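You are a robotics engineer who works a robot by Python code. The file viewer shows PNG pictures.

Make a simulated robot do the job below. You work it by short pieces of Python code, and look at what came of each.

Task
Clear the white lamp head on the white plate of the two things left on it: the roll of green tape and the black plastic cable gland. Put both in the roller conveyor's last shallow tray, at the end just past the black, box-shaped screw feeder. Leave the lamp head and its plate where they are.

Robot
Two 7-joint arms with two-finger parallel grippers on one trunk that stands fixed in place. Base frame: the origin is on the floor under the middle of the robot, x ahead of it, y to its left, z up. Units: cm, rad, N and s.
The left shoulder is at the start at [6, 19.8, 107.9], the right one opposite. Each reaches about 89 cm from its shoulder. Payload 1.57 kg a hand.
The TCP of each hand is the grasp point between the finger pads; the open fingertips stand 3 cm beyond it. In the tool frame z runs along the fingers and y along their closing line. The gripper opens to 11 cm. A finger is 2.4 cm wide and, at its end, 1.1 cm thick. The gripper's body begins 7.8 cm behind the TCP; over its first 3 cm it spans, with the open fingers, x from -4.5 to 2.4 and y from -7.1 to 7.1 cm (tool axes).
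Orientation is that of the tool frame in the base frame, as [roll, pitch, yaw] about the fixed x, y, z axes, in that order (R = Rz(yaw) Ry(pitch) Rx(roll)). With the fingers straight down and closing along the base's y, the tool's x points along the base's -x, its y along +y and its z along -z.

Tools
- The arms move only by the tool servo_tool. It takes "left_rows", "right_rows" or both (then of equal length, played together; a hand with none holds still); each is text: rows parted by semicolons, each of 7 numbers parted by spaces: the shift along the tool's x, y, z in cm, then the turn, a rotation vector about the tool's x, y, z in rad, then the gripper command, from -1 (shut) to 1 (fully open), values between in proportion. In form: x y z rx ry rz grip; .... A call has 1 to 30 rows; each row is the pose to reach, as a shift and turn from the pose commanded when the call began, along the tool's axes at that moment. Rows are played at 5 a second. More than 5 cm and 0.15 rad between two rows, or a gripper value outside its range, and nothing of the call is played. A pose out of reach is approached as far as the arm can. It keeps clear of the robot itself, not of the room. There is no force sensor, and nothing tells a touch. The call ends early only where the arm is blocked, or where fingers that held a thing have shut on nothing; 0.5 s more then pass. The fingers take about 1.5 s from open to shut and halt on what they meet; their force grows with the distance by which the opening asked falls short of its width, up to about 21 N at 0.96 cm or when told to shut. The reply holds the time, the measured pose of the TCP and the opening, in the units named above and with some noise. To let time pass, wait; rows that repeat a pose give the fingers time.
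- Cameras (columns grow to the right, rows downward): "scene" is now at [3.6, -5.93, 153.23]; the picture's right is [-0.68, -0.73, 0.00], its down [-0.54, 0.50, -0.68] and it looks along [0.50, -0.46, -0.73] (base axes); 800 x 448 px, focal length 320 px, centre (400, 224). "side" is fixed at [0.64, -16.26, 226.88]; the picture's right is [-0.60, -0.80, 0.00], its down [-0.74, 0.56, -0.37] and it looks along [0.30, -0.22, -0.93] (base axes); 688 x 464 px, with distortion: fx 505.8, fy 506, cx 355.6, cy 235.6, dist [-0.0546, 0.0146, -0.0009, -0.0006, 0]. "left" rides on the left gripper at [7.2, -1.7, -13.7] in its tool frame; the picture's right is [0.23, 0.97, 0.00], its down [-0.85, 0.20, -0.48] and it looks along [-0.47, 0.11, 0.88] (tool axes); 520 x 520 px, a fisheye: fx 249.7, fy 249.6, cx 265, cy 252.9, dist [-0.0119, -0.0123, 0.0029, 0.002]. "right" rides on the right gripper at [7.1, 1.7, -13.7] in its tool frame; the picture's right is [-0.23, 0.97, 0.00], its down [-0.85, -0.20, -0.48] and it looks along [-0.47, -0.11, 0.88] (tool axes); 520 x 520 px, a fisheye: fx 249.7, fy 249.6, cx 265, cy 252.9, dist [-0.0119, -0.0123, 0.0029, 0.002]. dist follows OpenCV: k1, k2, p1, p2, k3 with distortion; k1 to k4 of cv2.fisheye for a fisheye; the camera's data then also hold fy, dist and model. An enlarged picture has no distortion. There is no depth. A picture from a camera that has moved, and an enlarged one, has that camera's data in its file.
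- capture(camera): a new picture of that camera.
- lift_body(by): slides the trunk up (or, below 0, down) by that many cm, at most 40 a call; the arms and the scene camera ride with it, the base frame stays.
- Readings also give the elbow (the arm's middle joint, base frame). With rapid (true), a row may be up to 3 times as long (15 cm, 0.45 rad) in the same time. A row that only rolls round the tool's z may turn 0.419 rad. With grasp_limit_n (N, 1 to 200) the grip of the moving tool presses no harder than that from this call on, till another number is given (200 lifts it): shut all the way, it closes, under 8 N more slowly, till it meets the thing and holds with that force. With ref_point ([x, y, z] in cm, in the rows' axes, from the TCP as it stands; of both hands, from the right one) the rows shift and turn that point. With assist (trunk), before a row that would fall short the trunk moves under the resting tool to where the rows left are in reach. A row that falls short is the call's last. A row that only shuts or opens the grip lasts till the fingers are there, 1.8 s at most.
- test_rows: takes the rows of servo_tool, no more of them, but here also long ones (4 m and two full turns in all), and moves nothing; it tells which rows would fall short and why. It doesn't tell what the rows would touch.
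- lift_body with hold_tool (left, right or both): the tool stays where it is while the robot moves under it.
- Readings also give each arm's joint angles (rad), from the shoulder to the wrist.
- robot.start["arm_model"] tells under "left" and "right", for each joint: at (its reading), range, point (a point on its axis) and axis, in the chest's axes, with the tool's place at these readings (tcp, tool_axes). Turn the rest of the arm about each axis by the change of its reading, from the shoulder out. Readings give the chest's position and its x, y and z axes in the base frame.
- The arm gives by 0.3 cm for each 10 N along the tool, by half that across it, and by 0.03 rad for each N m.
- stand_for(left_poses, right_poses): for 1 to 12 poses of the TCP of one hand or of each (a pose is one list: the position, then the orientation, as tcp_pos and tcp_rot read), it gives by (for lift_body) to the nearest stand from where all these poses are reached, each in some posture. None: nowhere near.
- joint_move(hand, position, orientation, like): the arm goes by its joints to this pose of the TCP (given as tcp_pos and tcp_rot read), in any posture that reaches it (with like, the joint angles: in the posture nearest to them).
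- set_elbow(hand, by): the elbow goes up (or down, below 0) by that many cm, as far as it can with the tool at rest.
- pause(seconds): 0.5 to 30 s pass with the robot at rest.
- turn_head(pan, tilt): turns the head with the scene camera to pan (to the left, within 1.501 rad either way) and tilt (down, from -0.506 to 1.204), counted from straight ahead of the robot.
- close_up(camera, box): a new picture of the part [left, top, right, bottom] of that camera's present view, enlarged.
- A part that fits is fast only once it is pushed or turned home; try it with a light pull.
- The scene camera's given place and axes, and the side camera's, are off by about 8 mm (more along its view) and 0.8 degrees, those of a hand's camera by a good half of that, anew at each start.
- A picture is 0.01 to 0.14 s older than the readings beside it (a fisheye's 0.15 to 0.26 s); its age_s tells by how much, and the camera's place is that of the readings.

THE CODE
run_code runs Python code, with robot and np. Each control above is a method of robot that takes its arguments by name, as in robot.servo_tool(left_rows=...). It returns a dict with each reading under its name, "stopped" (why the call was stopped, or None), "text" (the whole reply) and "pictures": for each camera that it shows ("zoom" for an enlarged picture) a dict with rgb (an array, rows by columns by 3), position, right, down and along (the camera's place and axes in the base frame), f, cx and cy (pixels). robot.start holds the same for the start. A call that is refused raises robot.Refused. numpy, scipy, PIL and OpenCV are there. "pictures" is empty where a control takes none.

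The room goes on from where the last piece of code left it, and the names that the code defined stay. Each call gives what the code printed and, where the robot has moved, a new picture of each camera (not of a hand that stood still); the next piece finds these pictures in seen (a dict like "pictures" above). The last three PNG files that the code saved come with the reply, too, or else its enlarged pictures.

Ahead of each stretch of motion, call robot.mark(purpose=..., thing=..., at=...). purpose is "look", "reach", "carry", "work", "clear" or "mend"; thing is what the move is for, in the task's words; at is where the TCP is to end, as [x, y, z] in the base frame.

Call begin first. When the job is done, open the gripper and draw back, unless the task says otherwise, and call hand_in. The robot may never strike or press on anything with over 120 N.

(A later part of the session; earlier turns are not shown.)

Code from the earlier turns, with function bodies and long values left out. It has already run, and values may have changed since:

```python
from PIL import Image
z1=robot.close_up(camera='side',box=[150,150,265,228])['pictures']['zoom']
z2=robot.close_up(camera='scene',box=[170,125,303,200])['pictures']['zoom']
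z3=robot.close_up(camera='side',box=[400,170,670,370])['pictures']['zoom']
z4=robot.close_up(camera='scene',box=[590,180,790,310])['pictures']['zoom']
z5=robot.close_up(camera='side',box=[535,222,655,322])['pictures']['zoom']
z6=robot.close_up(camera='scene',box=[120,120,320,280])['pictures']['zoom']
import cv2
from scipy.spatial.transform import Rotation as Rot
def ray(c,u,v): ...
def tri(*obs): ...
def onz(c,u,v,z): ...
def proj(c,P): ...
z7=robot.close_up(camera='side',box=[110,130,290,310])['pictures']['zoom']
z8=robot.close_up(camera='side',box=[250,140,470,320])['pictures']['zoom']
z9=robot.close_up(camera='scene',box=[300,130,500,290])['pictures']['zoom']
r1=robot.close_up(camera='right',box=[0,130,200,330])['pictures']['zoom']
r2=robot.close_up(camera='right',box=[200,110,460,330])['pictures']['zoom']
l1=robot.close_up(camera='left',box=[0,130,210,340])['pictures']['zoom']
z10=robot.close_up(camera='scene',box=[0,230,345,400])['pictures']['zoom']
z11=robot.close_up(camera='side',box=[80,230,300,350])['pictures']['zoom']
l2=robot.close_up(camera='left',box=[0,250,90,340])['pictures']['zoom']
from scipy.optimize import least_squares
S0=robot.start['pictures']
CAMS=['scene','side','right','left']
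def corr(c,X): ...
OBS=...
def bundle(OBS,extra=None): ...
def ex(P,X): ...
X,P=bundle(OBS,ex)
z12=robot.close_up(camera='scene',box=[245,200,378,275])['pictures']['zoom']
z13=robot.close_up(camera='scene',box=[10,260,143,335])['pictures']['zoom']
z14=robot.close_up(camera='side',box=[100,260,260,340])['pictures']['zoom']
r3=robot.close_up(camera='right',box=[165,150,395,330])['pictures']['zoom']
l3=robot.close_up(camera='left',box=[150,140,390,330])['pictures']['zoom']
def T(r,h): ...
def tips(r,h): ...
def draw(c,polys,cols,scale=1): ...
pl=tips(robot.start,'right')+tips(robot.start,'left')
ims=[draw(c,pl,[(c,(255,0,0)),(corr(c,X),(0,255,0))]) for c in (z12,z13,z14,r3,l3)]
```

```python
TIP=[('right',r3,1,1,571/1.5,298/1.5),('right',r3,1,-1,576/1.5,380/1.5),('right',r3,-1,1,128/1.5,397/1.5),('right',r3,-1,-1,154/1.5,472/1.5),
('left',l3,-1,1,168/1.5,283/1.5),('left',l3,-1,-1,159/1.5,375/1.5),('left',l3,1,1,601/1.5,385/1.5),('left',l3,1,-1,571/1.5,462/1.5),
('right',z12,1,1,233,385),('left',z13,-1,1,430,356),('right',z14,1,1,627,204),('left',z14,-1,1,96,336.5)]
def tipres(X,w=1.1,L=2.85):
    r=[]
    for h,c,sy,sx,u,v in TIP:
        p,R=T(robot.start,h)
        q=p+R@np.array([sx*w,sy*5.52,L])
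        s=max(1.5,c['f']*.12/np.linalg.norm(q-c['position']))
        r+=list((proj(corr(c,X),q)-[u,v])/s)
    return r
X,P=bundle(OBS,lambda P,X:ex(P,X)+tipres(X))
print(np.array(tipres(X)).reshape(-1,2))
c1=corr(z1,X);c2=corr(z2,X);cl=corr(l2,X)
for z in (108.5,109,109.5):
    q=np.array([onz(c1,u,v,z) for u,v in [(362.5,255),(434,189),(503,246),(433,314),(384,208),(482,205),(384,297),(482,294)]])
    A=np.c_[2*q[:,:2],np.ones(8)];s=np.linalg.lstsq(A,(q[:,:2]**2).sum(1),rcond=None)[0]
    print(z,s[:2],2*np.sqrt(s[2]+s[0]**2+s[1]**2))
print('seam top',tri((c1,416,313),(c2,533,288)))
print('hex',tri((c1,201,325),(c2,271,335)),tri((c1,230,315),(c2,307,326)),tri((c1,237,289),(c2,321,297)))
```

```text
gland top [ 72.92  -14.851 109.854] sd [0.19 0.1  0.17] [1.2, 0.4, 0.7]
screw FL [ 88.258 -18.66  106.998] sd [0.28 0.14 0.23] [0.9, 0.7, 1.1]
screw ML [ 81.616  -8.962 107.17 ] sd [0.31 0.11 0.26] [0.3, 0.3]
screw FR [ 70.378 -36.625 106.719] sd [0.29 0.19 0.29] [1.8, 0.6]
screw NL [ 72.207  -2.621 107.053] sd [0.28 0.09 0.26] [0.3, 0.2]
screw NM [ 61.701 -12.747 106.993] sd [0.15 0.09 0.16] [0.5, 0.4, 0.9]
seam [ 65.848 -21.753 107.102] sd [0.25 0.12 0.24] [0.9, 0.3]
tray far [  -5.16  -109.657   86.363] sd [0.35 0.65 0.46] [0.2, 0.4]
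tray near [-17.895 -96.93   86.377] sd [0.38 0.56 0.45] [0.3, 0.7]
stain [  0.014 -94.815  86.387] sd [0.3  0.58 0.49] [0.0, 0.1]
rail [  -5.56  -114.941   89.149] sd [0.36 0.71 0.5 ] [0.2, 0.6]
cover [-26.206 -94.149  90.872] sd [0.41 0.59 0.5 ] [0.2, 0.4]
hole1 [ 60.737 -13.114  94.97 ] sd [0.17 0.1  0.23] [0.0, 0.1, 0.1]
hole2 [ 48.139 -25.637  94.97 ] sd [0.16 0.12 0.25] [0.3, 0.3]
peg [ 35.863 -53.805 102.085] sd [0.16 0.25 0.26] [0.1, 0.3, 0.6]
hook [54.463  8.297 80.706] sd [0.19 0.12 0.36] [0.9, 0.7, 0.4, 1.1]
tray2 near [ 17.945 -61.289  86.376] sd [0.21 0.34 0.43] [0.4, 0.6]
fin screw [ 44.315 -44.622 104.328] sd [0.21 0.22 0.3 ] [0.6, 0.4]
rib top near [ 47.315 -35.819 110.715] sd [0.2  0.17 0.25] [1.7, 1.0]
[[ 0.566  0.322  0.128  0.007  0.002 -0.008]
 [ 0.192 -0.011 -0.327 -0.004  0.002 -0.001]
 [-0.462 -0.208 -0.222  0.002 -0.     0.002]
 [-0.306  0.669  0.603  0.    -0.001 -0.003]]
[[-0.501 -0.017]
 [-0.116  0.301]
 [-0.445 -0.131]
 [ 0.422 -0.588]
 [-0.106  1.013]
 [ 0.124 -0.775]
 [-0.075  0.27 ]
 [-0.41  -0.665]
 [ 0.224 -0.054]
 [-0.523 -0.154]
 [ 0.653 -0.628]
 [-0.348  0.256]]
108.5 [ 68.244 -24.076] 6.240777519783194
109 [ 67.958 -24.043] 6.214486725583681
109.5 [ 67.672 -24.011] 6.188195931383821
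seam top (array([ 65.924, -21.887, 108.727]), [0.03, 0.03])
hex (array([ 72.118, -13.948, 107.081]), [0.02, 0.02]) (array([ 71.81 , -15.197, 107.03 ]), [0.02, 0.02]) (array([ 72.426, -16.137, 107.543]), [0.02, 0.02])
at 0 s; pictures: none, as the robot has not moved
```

```python
AM=robot.start['arm_model']['right']
q0=np.array(AM['at']);rng=np.array(AM['range']);pts=np.array(AM['point']);axs=np.array(AM['axis'])
CH=np.array(robot.start['chest position']);CA=np.array(robot.start['chest axes']).T
def fk(q,dz=0):
    R=np.eye(3);t=np.zeros(3);js=[]
    for i in range(7):
        js.append(R@pts[i]+t)
        Ri=Rot.from_rotvec(axs[i]/np.linalg.norm(axs[i])*(q[i]-q0[i])).as_matrix()
        t=t+R@(pts[i]-Ri@pts[i]);R=R@Ri
    o=CH+[0,0,dz]
    return o+CA@(R@np.array(AM['tcp'])+t),CA@R@np.array(AM['tool_axes']).T,np.array([o+CA@j for j in js])
R0=np.diag([-1.,1,-1])
def ori(yaw,tilt):  # fingers lean outward along heading yaw
    return Rot.from_euler('z',yaw).as_matrix()@Rot.from_euler('y',-tilt).as_matrix()@R0
def ik(p,R,qs,dz=0):
    def f(q):
        a,B,_=fk(q,dz);return np.r_[a-p,30*Rot.from_matrix(B@R.T).as_rotvec(),.05*(q-qs)]
    s=least_squares(f,np.clip(qs,rng[:,0]+.011,rng[:,1]-.011),bounds=(rng[:,0]+.01,rng[:,1]-.01))
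    return s.x,np.linalg.norm(s.fun[:6])
print(fk(q0)[0],ori(0,.4)[:,2])
for dz in (0,6):
  for nm,p,yaw in (('tape',[68,-24,110.4],-.07),('tape up',[66,-24,119],-.07),('gland',[72.5,-14.9,110.6],.07),('gland up',[70,-14.9,119],.07),('mid',[48,-45,120],-.6),('tray',[13,-82,90],-1.45),('tray up',[13,-80,100],-1.45)):
    for tilt in (0,.2,.3,.4,.5):
        q,e=ik(np.array(p),ori(yaw,tilt),q0,dz);print(dz,nm,tilt,round(e,2),q.round(2),fk(q,dz)[2][3].round())
```

```text
[ 43.301 -19.74  108.607] [ 0.389  0.    -0.921]
0 tape 0 5.53 [-0.33  0.74 -0.53  0.89 -0.    1.4   0.  ] [ 29. -21. 129.]
0 tape 0.2 0.73 [-0.31  0.77 -0.51  0.79 -0.    1.4   0.  ] [ 29. -21. 128.]
0 tape 0.3 0.0 [ 0.12  0.68  0.43  0.94 -0.69  1.36  0.28] [ 28. -28. 128.]
0 tape 0.4 0.0 [ 0.17  0.58  0.45  1.13 -0.71  1.19  0.35] [ 26. -30. 130.]
0 tape 0.5 0.0 [ 0.22  0.49  0.46  1.29 -0.75  1.03  0.41] [ 23. -31. 131.]
0 tape up 0 8.55 [-0.49  0.59 -0.66  0.99 -0.    1.4  -0.  ] [ 24. -21. 133.]
0 tape up 0.2 3.69 [-0.47  0.61 -0.64  0.9  -0.    1.4  -0.  ] [ 25. -21. 132.]
0 tape up 0.3 1.28 [-0.46  0.62 -0.63  0.85 -0.    1.4  -0.  ] [ 25. -21. 132.]
0 tape up 0.4 0.0 [ 0.07  0.54  0.42  0.93 -0.67  1.4   0.27] [ 25. -28. 131.]
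0 tape up 0.5 0.0 [ 0.16  0.44  0.51  1.12 -0.71  1.24  0.34] [ 22. -30. 132.]
0 gland 0 7.69 [-0.38  0.88 -0.46  0.74 -0.    1.4   0.  ] [ 31. -18. 127.]
0 gland 0.2 3.02 [-0.36  0.92 -0.44  0.62 -0.    1.4   0.  ] [ 31. -18. 126.]
0 gland 0.3 0.74 [-0.34  0.95 -0.43  0.54 -0.    1.4   0.  ] [ 32. -18. 125.]
0 gland 0.4 0.0 [-0.05  0.84  0.41  0.76 -0.73  1.31  0.24] [ 31. -23. 126.]
0 gland 0.5 0.0 [ 0.01  0.72  0.44  1.   -0.77  1.12  0.33] [ 29. -26. 128.]
0 gland up 0 10.05 [-0.51  0.72 -0.55  0.86 -0.    1.4   0.01] [ 27. -18. 131.]
0 gland up 0.2 5.26 [-0.49  0.74 -0.53  0.75 -0.    1.4   0.01] [ 27. -18. 130.]
0 gland up 0.3 2.9 [-0.47  0.76 -0.52  0.7  -0.    1.4   0.01] [ 28. -18. 130.]
0 gland up 0.4 0.58 [-0.45  0.79 -0.5   0.63 -0.    1.4   0.01] [ 28. -18. 129.]
0 gland up 0.5 0.0 [-0.06  0.67  0.46  0.84 -0.75  1.33  0.28] [ 28. -25. 130.]
0 mid 0 6.07 [-0.88  0.3  -1.46  1.35 -0.    1.4   0.06] [ 15. -25. 137.]
0 mid 0.2 1.19 [-0.93  0.31 -1.5   1.3  -0.    1.4   0.06] [ 15. -25. 137.]
0 mid 0.3 0.0 [ 0.58  0.03  0.38  1.35 -0.46  1.4   0.35] [ 10. -31. 136.]
0 mid 0.4 0.0 [ 0.58 -0.05  0.36  1.48 -0.46  1.26  0.37] [  8. -30. 137.]
0 mid 0.5 0.0 [ 0.58 -0.13  0.34  1.6  -0.48  1.12  0.39] [  6. -29. 137.]
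0 tray 0 0.0 [ 1.55  0.77  0.27  0.69 -0.25  1.35  0.07] [  7. -49. 118.]
0 tray 0.2 0.0 [ 1.54  0.53  0.14  1.14 -0.14  0.94  0.06] [  7. -46. 125.]
0 tray 0.3 0.0 [ 1.52  0.45  0.1   1.29 -0.12  0.75  0.06] [  7. -44. 127.]
0 tray 0.4 0.0 [ 1.51  0.39  0.08  1.43 -0.12  0.58  0.07] [  7. -43. 128.]
0 tray 0.5 0.0 [ 1.51  0.35  0.08  1.55 -0.14  0.41  0.09] [  7. -42. 129.]
0 tray up 0 1.02 [ 1.4   0.52 -0.08  0.84 -0.    1.4  -0.01] [  9. -45. 125.]
0 tray up 0.2 0.0 [ 1.47  0.35  0.05  1.14 -0.08  1.11  0.03] [  8. -42. 129.]
0 tray up 0.3 0.0 [ 1.43  0.27 -0.01  1.3  -0.05  0.93  0.02] [  8. -40. 131.]
0 tray up 0.4 0.0 [ 1.38  0.2  -0.07  1.44 -0.04  0.76  0.02] [  8. -39. 132.]
0 tray up 0.5 0.0 [ 1.34  0.14 -0.11  1.56 -0.04  0.6   0.02] [  8. -37. 133.]
6 tape 0 3.22 [-0.26  0.84 -0.48  0.85 -0.    1.4   0.  ] [ 31. -21. 133.]
6 tape 0.2 0.0 [ 0.14  0.77  0.41  0.93 -0.68  1.36  0.28] [ 30. -28. 132.]
6 tape 0.3 0.0 [ 0.18  0.67  0.42  1.12 -0.7   1.19  0.34] [ 28. -30. 134.]
6 tape 0.4 0.0 [ 0.22  0.59  0.43  1.28 -0.74  1.03  0.4 ] [ 26. -31. 135.]
6 tape 0.5 0.0 [ 0.24  0.52  0.43  1.42 -0.8   0.88  0.47] [ 24. -31. 136.]
6 tape up 0 5.82 [-0.41  0.66 -0.59  0.98 -0.    1.4  -0.  ] [ 27. -21. 137.]
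6 tape up 0.2 0.97 [-0.39  0.68 -0.57  0.89 -0.    1.4  -0.  ] [ 27. -21. 137.]
6 tape up 0.3 0.0 [ 0.13  0.6   0.46  0.99 -0.68  1.39  0.3 ] [ 26. -29. 136.]
6 tape up 0.4 0.0 [ 0.19  0.5   0.48  1.17 -0.7   1.23  0.35] [ 24. -30. 137.]
6 tape up 0.5 0.0 [ 0.23  0.42  0.5   1.33 -0.72  1.07  0.4 ] [ 22. -31. 138.]
6 gland 0 5.58 [-0.32  0.98 -0.42  0.69 -0.    1.4   0.  ] [ 33. -18. 130.]
6 gland 0.2 0.97 [-0.3   1.03 -0.41  0.55 -0.    1.4   0.  ] [ 33. -18. 128.]
6 gland 0.3 0.0 [-0.03  0.93  0.39  0.73 -0.71  1.33  0.23] [ 33. -23. 129.]
6 gland 0.4 0.0 [ 0.02  0.82  0.41  0.97 -0.75  1.14  0.32] [ 31. -25. 132.]
6 gland 0.5 0.0 [ 0.06  0.73  0.42  1.16 -0.8   0.97  0.4 ] [ 29. -27. 133.]
6 gland up 0 7.48 [-0.45  0.79 -0.5   0.84 -0.    1.4   0.01] [ 29. -18. 135.]
6 gland up 0.2 2.71 [-0.42  0.82 -0.48  0.73 -0.    1.4   0.01] [ 29. -18. 134.]
6 gland up 0.3 0.36 [-0.41  0.85 -0.47  0.67 -0.01  1.4   0.01] [ 30. -18. 134.]
6 gland up 0.4 0.0 [-0.03  0.73  0.45  0.89 -0.73  1.31  0.29] [ 29. -25. 134.]
6 gland up 0.5 0.0 [ 0.03  0.63  0.47  1.09 -0.76  1.14  0.36] [ 27. -27. 136.]
6 mid 0 2.84 [-0.61  0.32 -1.2   1.36 -0.    1.4   0.06] [ 17. -26. 142.]
6 mid 0.2 0.0 [ 0.61  0.09  0.36  1.43 -0.44  1.35  0.35] [ 12. -32. 142.]
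6 mid 0.3 0.0 [ 0.61  0.01  0.35  1.55 -0.45  1.21  0.37] [ 10. -31. 142.]
6 mid 0.4 0.0 [ 0.61 -0.07  0.33  1.66 -0.47  1.08  0.39] [  8. -30. 143.]
6 mid 0.5 0.0 [ 0.6  -0.14  0.32  1.77 -0.5   0.94  0.43] [  6. -29. 143.]
6 tray 0 0.0 [ 1.56  0.84  0.26  0.73 -0.26  1.24  0.08] [  7. -50. 122.]
6 tray 0.2 0.0 [ 1.55  0.62  0.16  1.16 -0.19  0.82  0.09] [  7. -47. 128.]
6 tray 0.3 0.0 [ 1.55  0.55  0.14  1.31 -0.18  0.64  0.1 ] [  7. -46. 130.]
6 tray 0.4 0.0 [ 1.55  0.5   0.13  1.44 -0.2   0.46  0.13] [  7. -45. 131.]
6 tray 0.5 0.0 [ 1.55  0.46  0.12  1.55 -0.26  0.29  0.19] [  7. -45. 132.]
6 tray up 0 0.0 [ 1.54  0.61  0.2   0.85 -0.18  1.34  0.07] [  7. -47. 129.]
6 tray up 0.2 0.0 [ 1.49  0.4   0.07  1.23 -0.09  0.96  0.04] [  8. -43. 134.]
6 tray up 0.3 0.0 [ 1.46  0.33  0.03  1.38 -0.07  0.79  0.04] [  8. -42. 136.]
6 tray up 0.4 0.0 [ 1.44  0.27 -0.    1.51 -0.07  0.62  0.04] [  8. -40. 137.]
6 tray up 0.5 0.0 [ 1.43  0.22 -0.02  1.62 -0.07  0.45  0.05] [  8. -39. 138.]
at 0 s; pictures: none, as the robot has not moved
```

```python
from scipy.special import comb
CMD=[np.array([43.38,-19.77,108.57]),R0.copy()]
def bez(ctrl,n,ramp=.25):
    c=np.array(ctrl,float);k=len(c)-1;u=np.linspace(0,1,600)
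    B=np.array([comb(k,i)*u**i*(1-u)**(k-i) for i in range(k+1)]).T@c
    L=np.r_[0,np.cumsum(np.linalg.norm(np.diff(B[:,:3],axis=0),axis=1))]
    t=np.linspace(0,1,600);v=np.clip(np.minimum(t,1-t)/ramp,0,1);v=np.sin(v*np.pi/2)
    s=np.cumsum(v);s=s/s[-1]*L[-1];si=np.interp(np.arange(1,n+1)/n,t,s)
    return np.array([np.interp(si,L,B[:,j]) for j in range(c.shape[1])]).T
def rows(W):  # W: x y z yaw tilt opening
    p0,Rc=CMD;out=[]
    for w in W:
        d=Rc.T@(np.array(w[:3])-p0);r=Rot.from_matrix(Rc.T@ori(w[3],w[4])).as_rotvec()
        out.append(' '.join('%.4f'%a for a in [*d,*r,np.clip(2*w[5]/11-1,-1,1)]))
    return '; '.join(out)
def go(W,**k):
    global last,WL
    last=robot.servo_tool(right_rows=rows(W),**k)
    WL=np.array(W[-1],float);CMD[0]=WL[:3].copy();CMD[1]=ori(WL[3],WL[4])
    print(last['text']);p,R=T(last,'right')
    print('err',p-CMD[0],Rot.from_matrix(R@CMD[1].T).as_rotvec())
    return last
def check(W,q):
    q=np.array(q)
    for w in W:
        q,e=ik(w[:3],ori(w[3],w[4]),q);print(w.round(2),round(e,2),q.round(2))
    print('max step',np.linalg.norm(np.diff(np.vstack([CMD[0],W[:,:3]]),axis=0),axis=1).max())
    print(robot.test_rows(right_rows=rows(W))['text'])
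W1=bez([[43.38,-19.77,108.57,0,0,11],[43.0,-19.6,118,0,.27,11],[56,-23,120,-.07,.45,9],[64.6,-23.8,115.8,-.07,.45,9]],12,.3)
check(W1,q0)
cs=corr(S0['side'],X);cc=corr(S0['scene'],X)
print('feeder top near-left',tri((cs,424,118),(cc,476,82)),'near-right',tri((cs,479,124),(cc,534,84)))
```

```text
[ 43.37 -19.76 109.2   -0.     0.02  11.  ] 0.0 [ 0.35  0.05  0.6   1.83 -0.38  1.36  0.35]
[ 43.59 -19.81 110.94  -0.     0.07  10.95] 0.0 [ 0.35  0.    0.6   1.83 -0.37  1.35  0.33]
[ 44.56 -20.03 113.26  -0.01   0.15  10.8 ] 0.0 [ 0.35 -0.04  0.61  1.8  -0.37  1.33  0.32]
[ 46.47 -20.48 115.33  -0.02   0.23  10.53] 0.0 [ 0.34 -0.04  0.61  1.75 -0.39  1.3   0.32]
[ 48.92 -21.05 116.72  -0.03   0.29  10.21] 0.0 [ 0.34 -0.    0.61  1.69 -0.43  1.28  0.33]
[ 51.62 -21.64 117.53  -0.04   0.34   9.89] 0.0 [ 0.33  0.05  0.61  1.62 -0.48  1.25  0.35]
[ 54.42 -22.21 117.87  -0.05   0.38   9.59] 0.0 [ 0.32  0.12  0.61  1.55 -0.54  1.24  0.37]
[ 57.25 -22.75 117.8   -0.06   0.41   9.34] 0.0 [ 0.3   0.19  0.6   1.47 -0.59  1.22  0.38]
[ 60.04 -23.22 117.37  -0.06   0.44   9.15] 0.0 [ 0.28  0.28  0.59  1.39 -0.65  1.22  0.39]
[ 62.45 -23.56 116.69  -0.07   0.45   9.04] 0.0 [ 0.26  0.35  0.57  1.32 -0.69  1.21  0.39]
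[ 64.05 -23.75 116.06  -0.07   0.45   9.  ] 0.0 [ 0.24  0.41  0.56  1.26 -0.71  1.22  0.38]
[ 64.6  -23.8  115.8   -0.07   0.45   9.  ] 0.0 [ 0.24  0.43  0.56  1.24 -0.72  1.22  0.38]
max step 2.880957096729904
every row is in reach
feeder top near-left (array([ 49.519, -75.307, 119.053]), [0.08, 0.08]) near-right (array([ 39.604, -85.576, 118.885]), [0.19, 0.19])
at 0 s; pictures: scene, side
```

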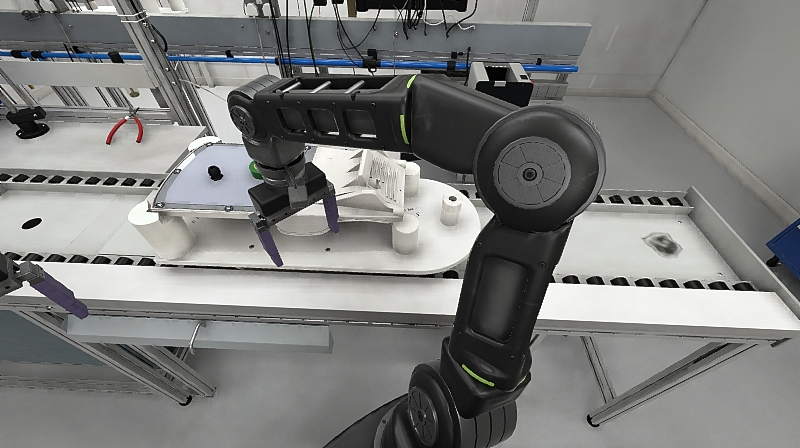

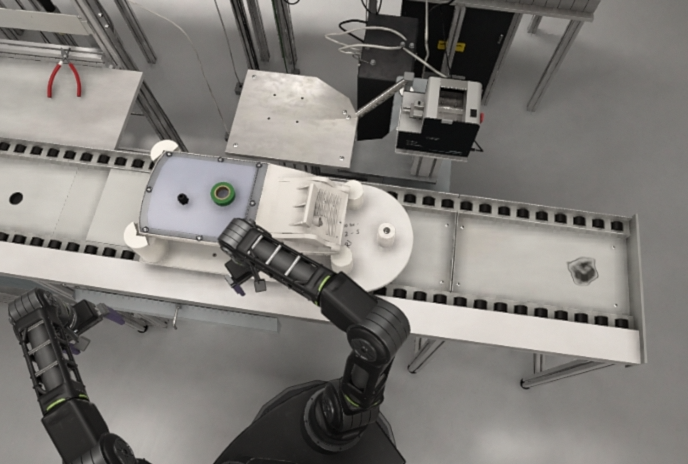

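```python
c8=corr(z8,X);c9=corr(z9,X)
print(tri((c8,200,240),(c9,305,170)))
print(tri((c8,222,112),(c9,308,54)))
for z in (107,108): print(onz(c8,122,240,z),onz(c8,165,238,z))
```

```text
(array([ 44.743, -34.63 , 109.928]), [0.7, 0.7])
(array([ 55.088, -43.936, 110.522]), [0.13, 0.13])
[ 51.083 -28.303 107.   ] [ 48.66  -31.885 107.   ]
[ 50.661 -28.204 108.   ] [ 48.259 -31.755 108.   ]
at 0 s; pictures: none, as the robot has not moved
```

```python
robot.mark(purpose='reach',thing='roll of green tape',at=[67.1,-24.0,110.6])
ra=go(W1)
h1=robot.close_up(camera='right',box=[170,130,400,320])['pictures']['zoom'];h1['cam']='right'
def circ(c,r,z,n=40): return [np.array([c[0]+r*np.cos(a),c[1]+r*np.sin(a),z]) for a in np.linspace(0,2*np.pi,n,endpoint=False)]
pl=[circ((68.07,-24.05),3.11,108.8),circ((68.07,-24.05),3.11,106.95),circ((72.92,-14.85),.45,109.85),circ((72.92,-14.85),1.35,107)]+tips(ra,'right')
Image.fromarray(draw(h1,pl,[(corr(h1,X),(255,0,0))],2)).save('a.png')
```

```text
t: 3.5
left_tcp_pos: [54.96, 19.84, 108.68]
left_tcp_rot: [3.141, 0.0, -3.141]
left_opening: 11.04
left_joint angles: [-0.606, 0.482, -0.62, 1.349, -0.079, 1.405, 0.054]
left_elbow: [21.21, 21.06, 134.92]
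right_tcp_pos: [64.59, -23.85, 115.59]
right_tcp_rot: [3.139, 0.45, 3.073]
right_opening: 8.96
right_joint angles: [0.225, 0.414, 0.543, 1.251, -0.707, 1.208, 0.379]
right_elbow: [21.19, -30.58, 132.8]
right joints allow a turn about the tool's z of: [2.793, -3.491]
trunk travel left (down, up): [-52.7, 6.3]
chest position: [0.32, 0.07, 107.82]
chest axes: [[1.0, 0.0, -0.0019], [0.0, 1.0, 0.0003], [0.0019, -0.0003, 1.0]]
head pan, tilt: [-0.747, 0.822]
err [-0.01 -0.05 -0.21] [ 0.002 -0.     0.003]
at 4 s; pictures: scene, right, side, a.png
```

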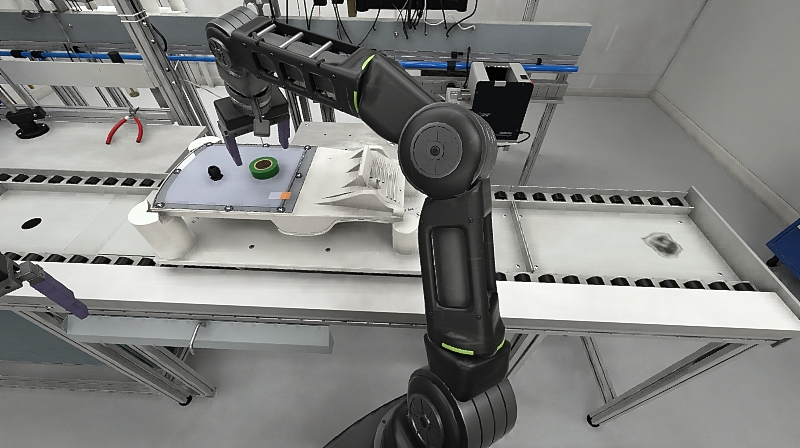

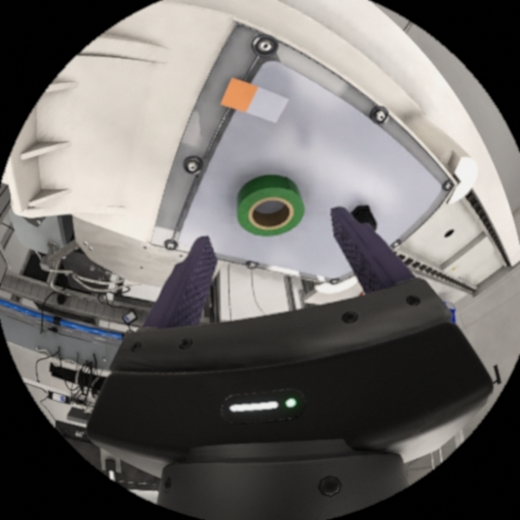

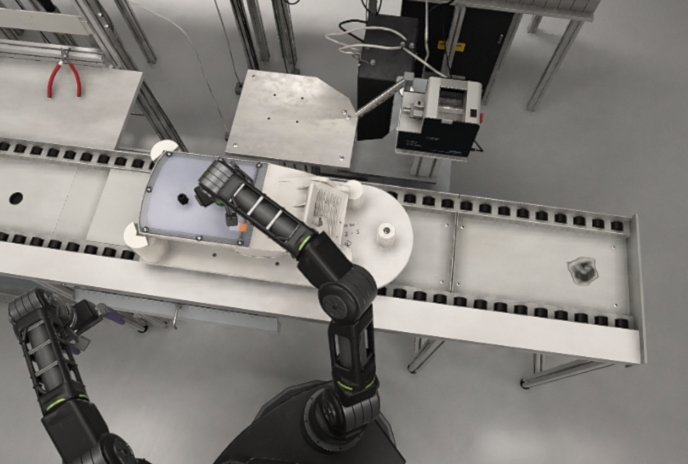

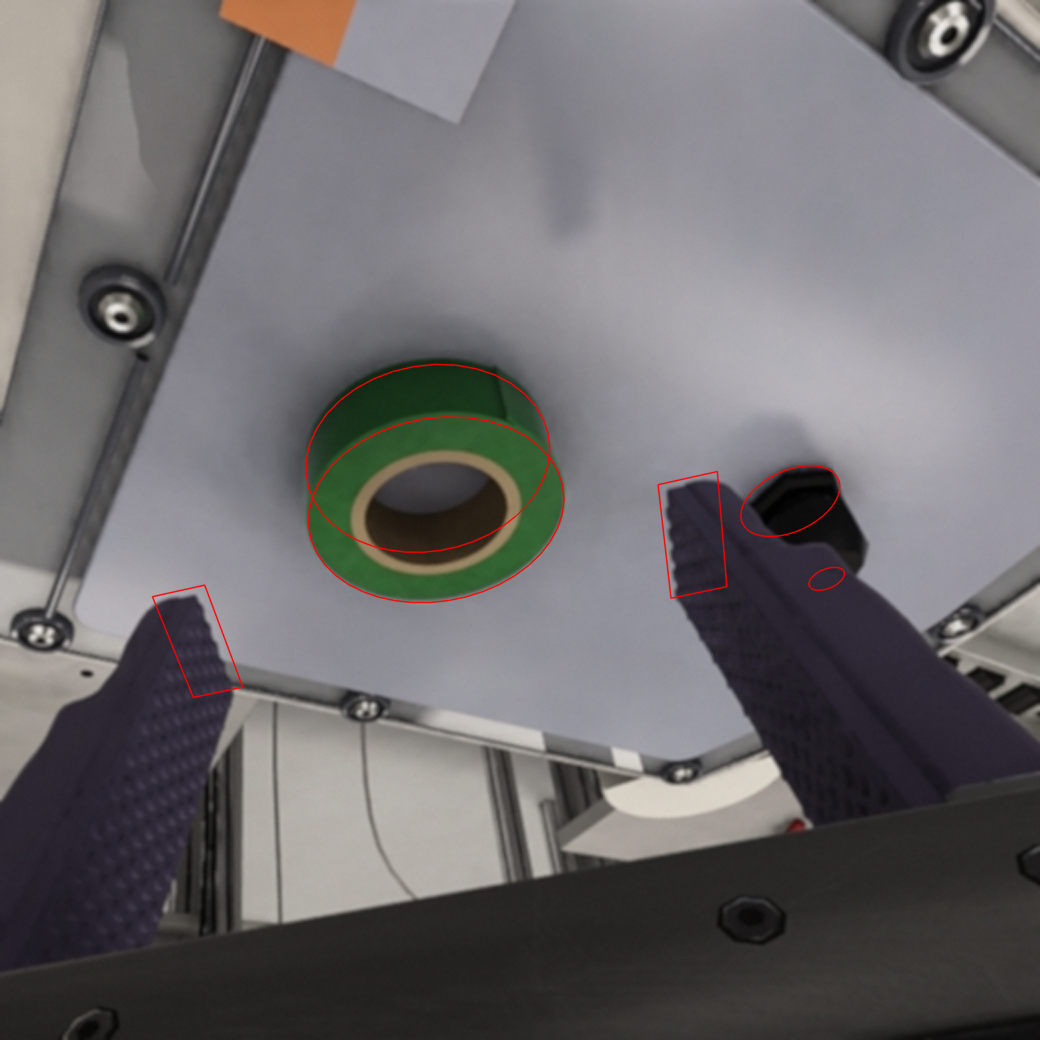

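```python
z15=robot.close_up(camera='scene',box=[480,180,680,300])['pictures']['zoom'];z15['cam']='scene'
hA=dict(seen['right']);hA['cam']='right'
G=[67.1,-23.95,110.5,-.07,.45,9]
W2=bez([WL,G],5,.45)
W2=np.vstack([W2,G[:5]+[0]])
robot.mark(purpose='reach',thing='roll of green tape',at=G[:3])
rb=go(W2,grasp_limit_n=15)
h2=robot.close_up(camera='right',box=[170,150,400,340])['pictures']['zoom'];h2['cam']='right'
z16=robot.close_up(camera='scene',box=[195,125,328,215])['pictures']['zoom'];z16['cam']='scene'
```

```text
t: 7.0
left_tcp_pos: [54.97, 19.84, 108.68]
left_tcp_rot: [3.141, 0.0, -3.141]
left_opening: 11.04
left_joint angles: [-0.607, 0.48, -0.62, 1.347, -0.08, 1.407, 0.054]
left_elbow: [21.21, 21.06, 134.92]
right_tcp_pos: [66.99, -24.01, 110.65]
right_tcp_rot: [3.141, 0.449, 3.07]
right_opening: 6.01
right_joint angles: [0.255, 0.508, 0.545, 1.264, -0.768, 1.121, 0.408]
right_elbow: [23.77, -30.96, 130.73]
right joints allow a turn about the tool's z of: [2.793, -3.491]
trunk travel left (down, up): [-52.7, 6.3]
chest position: [0.17, -0.03, 107.84]
chest axes: [[1.0, 0.0, -0.0021], [0.0, 1.0, 0.0003], [0.0021, -0.0003, 1.0]]
head pan, tilt: [-0.747, 0.822]
err [-0.11 -0.06  0.15] [ 0.001  0.001 -0.001]
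at 7 s; pictures: scene, right, side, 027_zoom.png, 029_zoom.png, 030_zoom.png
```

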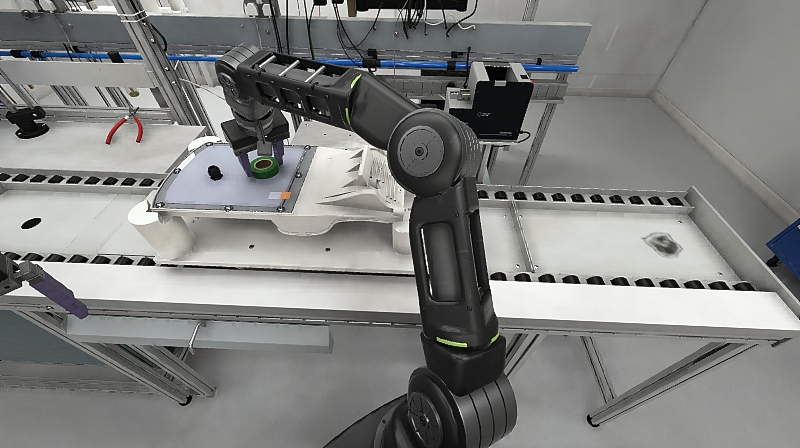

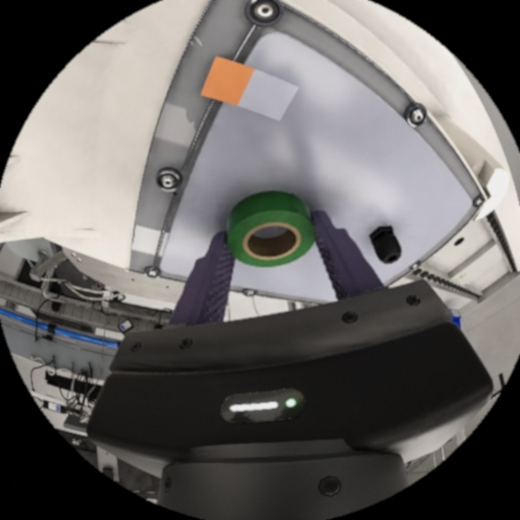

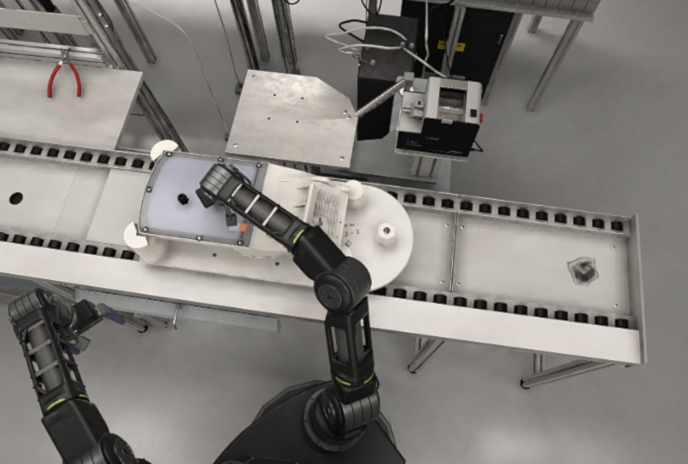

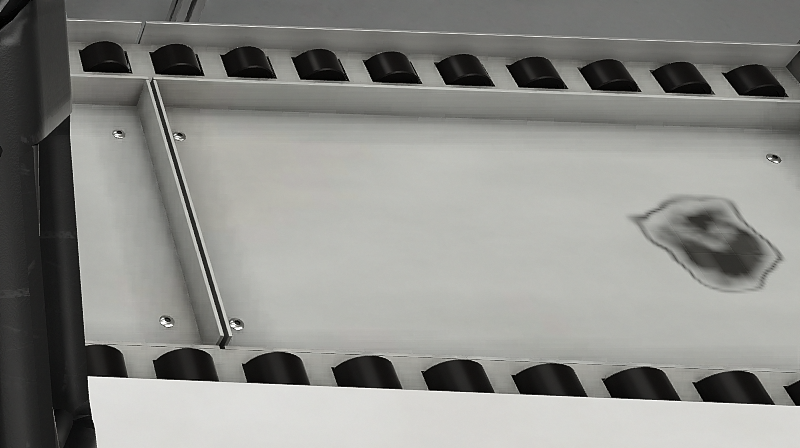

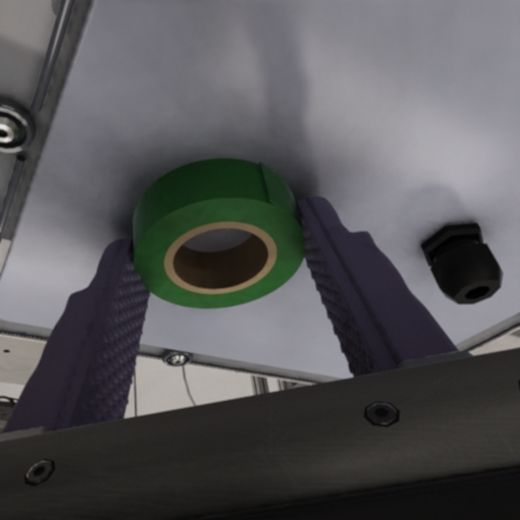

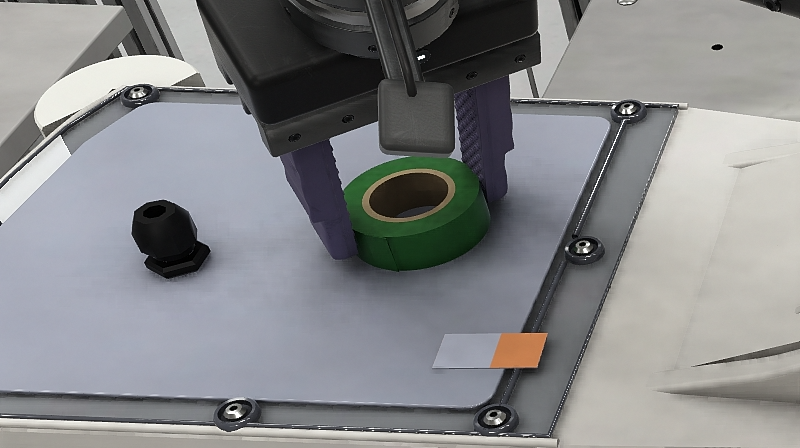

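```python
OBS['gland top']+=[(h2,478,292),(z16,153.5,210.5)]
OBS['screw FR']+=[(h1,21,317),(z16,627.5,108)]
OBS['screw FL']+=[(h1,341,387)]
OBS['screw NM']+=[(h1,475,17.5),(z16,236,409)]
OBS['screw MR']=[(z1,610,312),(h1,60,158.7),(z16,584,246),(h2,2,130.5)]
OBS['screw FM']=[(z1,422,56),(h1,183,354.5),(h2,178,359)]
OBS['tray2 near']+=[(z15,167,321)]
OBS['tray2 far']=[(z15,119,134),(z8,565,216.5)]
OBS['trayL near']=[(z15,237,324),(z8,594,367)]
OBS['trayL far']=[(z15,179,136),(z8,604,221.5)]
def ex2(P,X): return ex(P,X)+tipres(X)+[(P[k][2]-P['tray near'][2])/.1 for k in ('tray2 far','trayL near','trayL far')]
X,P=bundle(OBS,ex2)
W3=bez([[67.1,-23.95,110.5,-.07,.45,0],[66,-24,124,-.07,.45,0],[52,-36,119,-.35,.45,0],[32,-56,123,-.95,.45,0],[7,-83,112,-1.5,.45,0],[5.9,-84.5,93.5,-1.5,.45,0]],30,.2)
check(W3,rb['right_joint angles'])
```

```text
gland top [ 72.897 -14.835 109.779] sd [0.14 0.06 0.11] [1.7, 0.7, 0.7, 1.5, 1.7]
screw FL [ 88.182 -18.597 106.925] sd [0.22 0.09 0.15] [0.3, 1.2, 1.0, 0.8]
screw ML [ 81.62   -8.939 107.071] sd [0.28 0.08 0.22] [0.4, 0.3]
screw FR [ 70.294 -36.508 106.83 ] sd [0.22 0.14 0.2 ] [0.7, 1.7, 0.3, 1.3]
screw NL [ 72.211  -2.6   106.968] sd [0.26 0.08 0.23] [0.3, 0.1]
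screw NM [ 61.604 -12.659 107.069] sd [0.11 0.05 0.12] [0.8, 1.0, 1.6, 1.2, 2.1]
seam [ 65.864 -21.72  107.008] sd [0.24 0.09 0.22] [0.9, 0.3]
tray far [  -5.164 -109.727   86.191] sd [0.24 0.51 0.33] [0.2, 0.3]
tray near [-17.915 -97.002  86.2  ] sd [0.26 0.45 0.32] [0.4, 0.8]
stain [  0.022 -94.844  86.238] sd [0.21 0.49 0.41] [0.0, 0.0]
rail [  -5.561 -114.989   89.004] sd [0.25 0.6  0.41] [0.2, 0.5]
cover [-26.223 -94.186  90.736] sd [0.29 0.48 0.39] [0.2, 0.5]
hole1 [ 60.706 -13.082  94.936] sd [0.16 0.08 0.19] [0.1, 0.2, 0.2]
hole2 [ 48.156 -25.605  94.927] sd [0.15 0.1  0.21] [0.3, 0.3]
peg [ 35.899 -53.776 101.974] sd [0.14 0.21 0.21] [0.2, 0.3, 0.7]
hook [54.521  8.325 80.581] sd [0.18 0.11 0.33] [1.0, 0.9, 0.7, 1.2]
tray2 near [ 17.944 -61.306  86.202] sd [0.14 0.26 0.3 ] [0.3, 0.6, 0.1]
fin screw [ 44.35  -44.588 104.223] sd [0.2  0.19 0.28] [0.5, 0.4]
rib top near [ 47.351 -35.781 110.617] sd [0.19 0.15 0.23] [1.8, 1.0]
screw MR [ 61.712 -28.97  107.   ] sd [0.14 0.09 0.17] [2.1, 1.3, 0.7, 0.4]
screw FM [ 78.113 -29.027 106.827] sd [0.26 0.1  0.19] [0.2, 0.3, 0.2]
tray2 far [ 30.672 -74.087  86.188] sd [0.18 0.32 0.32] [0.3, 0.4]
trayL near [ 14.573 -64.637  86.205] sd [0.15 0.28 0.33] [0.1, 0.3]
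trayL far [ 27.368 -77.396  86.193] sd [0.18 0.33 0.33] [0.1, 0.2]
[[ 0.475  0.341  0.209  0.007  0.003 -0.008]
 [ 0.072 -0.081 -0.248 -0.005  0.003 -0.001]
 [-0.464 -0.185 -0.095  0.002 -0.     0.004]
 [-0.33   0.7    0.595  0.003  0.    -0.002]]
[ 67.05 -23.96 111.03  -0.07   0.45   0.  ] 0.0 [ 0.25  0.51  0.55  1.25 -0.77  1.13  0.4 ]
[ 66.79 -24.08 112.51  -0.07   0.45   0.  ] 0.0 [ 0.25  0.5   0.55  1.22 -0.76  1.16  0.39]
[ 65.96 -24.64 114.68  -0.09   0.45   0.  ] 0.0 [ 0.24  0.47  0.56  1.2  -0.74  1.21  0.38]
[ 64.21 -26.03 116.8   -0.12   0.45   0.  ] 0.0 [ 0.26  0.41  0.56  1.21 -0.72  1.24  0.39]
[ 61.71 -28.16 118.27  -0.17   0.45   0.  ] 0.0 [ 0.31  0.32  0.56  1.28 -0.68  1.25  0.4 ]
[ 58.9  -30.66 119.13  -0.24   0.45   0.  ] 0.0 [ 0.36  0.21  0.54  1.36 -0.63  1.24  0.4 ]
[ 56.05 -33.28 119.59  -0.3    0.45   0.  ] 0.0 [ 0.41  0.11  0.51  1.44 -0.57  1.22  0.4 ]
[ 53.2  -35.95 119.79  -0.37   0.45   0.  ] 0.0 [ 0.46  0.01  0.47  1.51 -0.52  1.2   0.39]
[ 50.37 -38.64 119.82  -0.44   0.45   0.  ] 0.0 [ 0.5  -0.07  0.41  1.57 -0.48  1.18  0.37]
[ 47.56 -41.35 119.72  -0.51   0.45   0.  ] 0.0 [ 0.53 -0.15  0.36  1.63 -0.44  1.16  0.35]
[ 44.77 -44.07 119.5   -0.58   0.45   0.  ] 0.0 [ 0.56 -0.21  0.3   1.67 -0.42  1.15  0.33]
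[ 42.   -46.81 119.18  -0.65   0.45   0.  ] 0.0 [ 0.59 -0.26  0.23  1.7  -0.4   1.13  0.3 ]
[ 39.25 -49.54 118.76  -0.72   0.45   0.  ] 0.0 [ 0.62 -0.3   0.17  1.73 -0.38  1.12  0.28]
[ 36.52 -52.29 118.24  -0.79   0.45   0.  ] 0.0 [ 0.65 -0.33  0.11  1.75 -0.37  1.1   0.25]
[ 33.81 -55.03 117.62  -0.85   0.45   0.  ] 0.0 [ 0.68 -0.35  0.04  1.76 -0.36  1.08  0.23]
[ 31.12 -57.77 116.9   -0.92   0.45   0.  ] 0.0 [ 0.71 -0.35 -0.03  1.75 -0.35  1.05  0.2 ]
[ 28.46 -60.5  116.06  -0.98   0.45   0.  ] 0.0 [ 0.74 -0.34 -0.09  1.75 -0.34  1.03  0.17]
[ 25.83 -63.22 115.09  -1.05   0.45   0.  ] 0.0 [ 0.76 -0.32 -0.16  1.73 -0.32  1.    0.14]
[ 23.23 -65.91 113.99  -1.11   0.45   0.  ] 0.0 [ 0.79 -0.28 -0.24  1.7  -0.29  0.97  0.11]
[ 20.68 -68.59 112.72  -1.17   0.45   0.  ] 0.0 [ 0.81 -0.24 -0.31  1.67 -0.25  0.93  0.07]
[ 18.18 -71.22 111.28  -1.23   0.45   0.  ] 0.0 [ 0.84 -0.18 -0.38  1.63 -0.2   0.9   0.02]
[ 15.75 -73.79 109.63  -1.29   0.45   0.  ] 0.0 [ 0.87 -0.11 -0.45  1.59 -0.12  0.86 -0.03]
[ 13.42 -76.27 107.73  -1.34   0.45   0.  ] 0.0 [ 0.92 -0.02 -0.51  1.53 -0.02  0.83 -0.1 ]
[ 11.22 -78.63 105.53  -1.39   0.45   0.  ] 0.0 [ 0.98  0.07 -0.54  1.48  0.1   0.8  -0.17]
[  9.24 -80.77 103.01  -1.44   0.45   0.  ] 0.0 [ 1.06  0.17 -0.55  1.43  0.2   0.78 -0.23]
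[  7.67 -82.49 100.28  -1.47   0.45   0.  ] 0.0 [ 1.13  0.26 -0.54  1.38  0.29  0.75 -0.27]
[  6.64 -83.63  97.63  -1.49   0.45   0.  ] 0.0 [ 1.18  0.33 -0.52  1.36  0.35  0.71 -0.3 ]
[  6.12 -84.23  95.42  -1.5    0.45   0.  ] 0.0 [ 1.22  0.38 -0.5   1.35  0.39  0.68 -0.33]
[  5.94 -84.45  93.98  -1.5    0.45   0.  ] 0.0 [ 1.23  0.4  -0.49  1.35  0.41  0.66 -0.34]
[  5.9  -84.5   93.5   -1.5    0.45   0.  ] 0.0 [ 1.24  0.41 -0.49  1.35  0.42  0.65 -0.35]
max step 3.904759204777132
every row is in reach
at 7 s; pictures: scene, side
```

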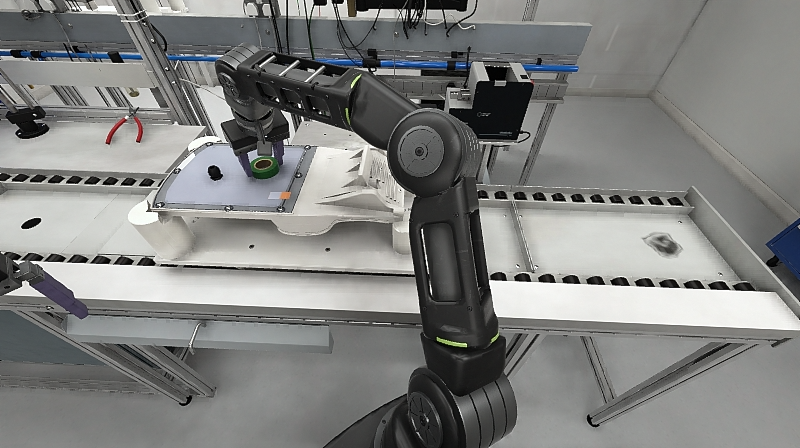

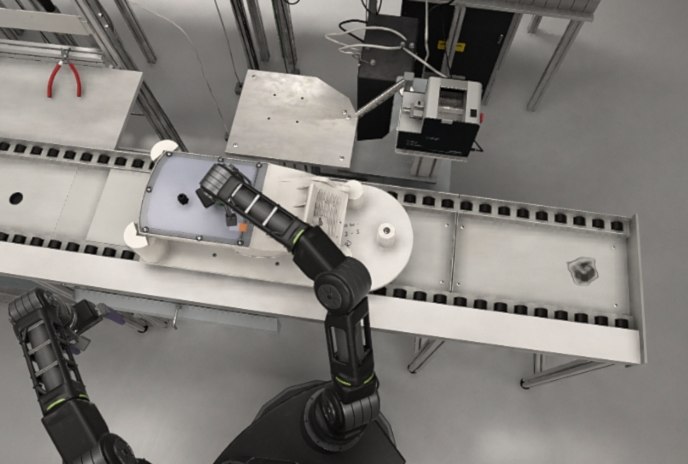

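```python
robot.mark(purpose='carry',thing='roll of green tape',at=[5.9,-84.5,89.9])
rc=go(W3)
h3=robot.close_up(camera='right',box=[40,40,480,340])['pictures']['zoom'];h3['cam']='right'
h4=robot.close_up(camera='right',box=[90,150,330,340])['pictures']['zoom'];h4['cam']='right'
z17=robot.close_up(camera='scene',box=[520,170,720,300])['pictures']['zoom'];z17['cam']='scene'
hC=dict(robot.capture(camera='right')['pictures']['right']);hC['cam']='right'
ks=['tray far','tray near','stain','trayL near','trayL far','tray2 near','tray2 far']
pl=[circ(P[k][:2],.6,P[k][2],12) for k in ks]
for k in ks: print(k,[proj(corr(c,X),P[k]).round(1) for c in (hC,h3,h4)])
Image.fromarray(draw(hC,pl,[(corr(hC,X),(255,0,0))],2)).save('a.png')
Image.fromarray(draw(h4,pl,[(corr(h4,X),(255,0,0))],2)).save('b.png')
Image.fromarray(draw(z17,pl+tips(rc,'right'),[(corr(z17,X),(255,0,0))],1)).save('c.png')
```

```text
t: 11.9
left_tcp_pos: [54.94, 19.67, 108.61]
left_tcp_rot: [3.14, 0.0, -3.141]
left_opening: 11.04
left_joint angles: [-0.604, 0.485, -0.618, 1.344, -0.077, 1.407, 0.052]
left_elbow: [21.21, 21.21, 134.68]
right_tcp_pos: [17.08, -72.6, 110.61]
right_tcp_rot: [-3.141, 0.444, 1.887]
right_opening: 2.98
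right_joint angles: [0.859, -0.145, -0.412, 1.6, -0.155, 0.894, -0.014]
right_elbow: [4.12, -30.63, 136.9]
right joints allow a turn about the tool's z of: [2.967, -3.491]
trunk travel left (down, up): [-52.7, 6.3]
chest position: [0.08, -0.22, 107.84]
chest axes: [[1.0, 0.0, -0.0009], [0.0, 1.0, 0.0008], [0.0009, -0.0008, 1.0]]
head pan, tilt: [-0.747, 0.822]
stopped in row 22 (right hand): the held thing left the tool; the commanded pose is now the measured one
err [11.18 11.9  17.11] [0.006 0.002 0.245]
tray far [array([151.3, 266.2]), array([200. , 266.9]), array([187.2, 305.5])]
tray near [array([ 87.3, 233.6]), array([153.3, 248.5]), array([ 22.3, 240.5])]
stain [array([157.3, 223.5]), array([203.4, 244.5]), array([199.2, 226.6])]
trayL near [array([236.9,  56.9]), array([241.7, 135.7]), array([ 335.1, -157.7])]
trayL far [array([315.8, 145.3]), array([286.3, 202.9]), array([492.4,  79.6])]
tray2 near [array([266.9,  35.1]), array([260.7, 111.6]), array([ 402.4, -242.6])]
tray2 far [array([340.6, 129.8]), array([301.1, 191.8]), array([544.8,  40.6])]
at 13 s; pictures: scene, right, side, a.png, b.png, c.png
```

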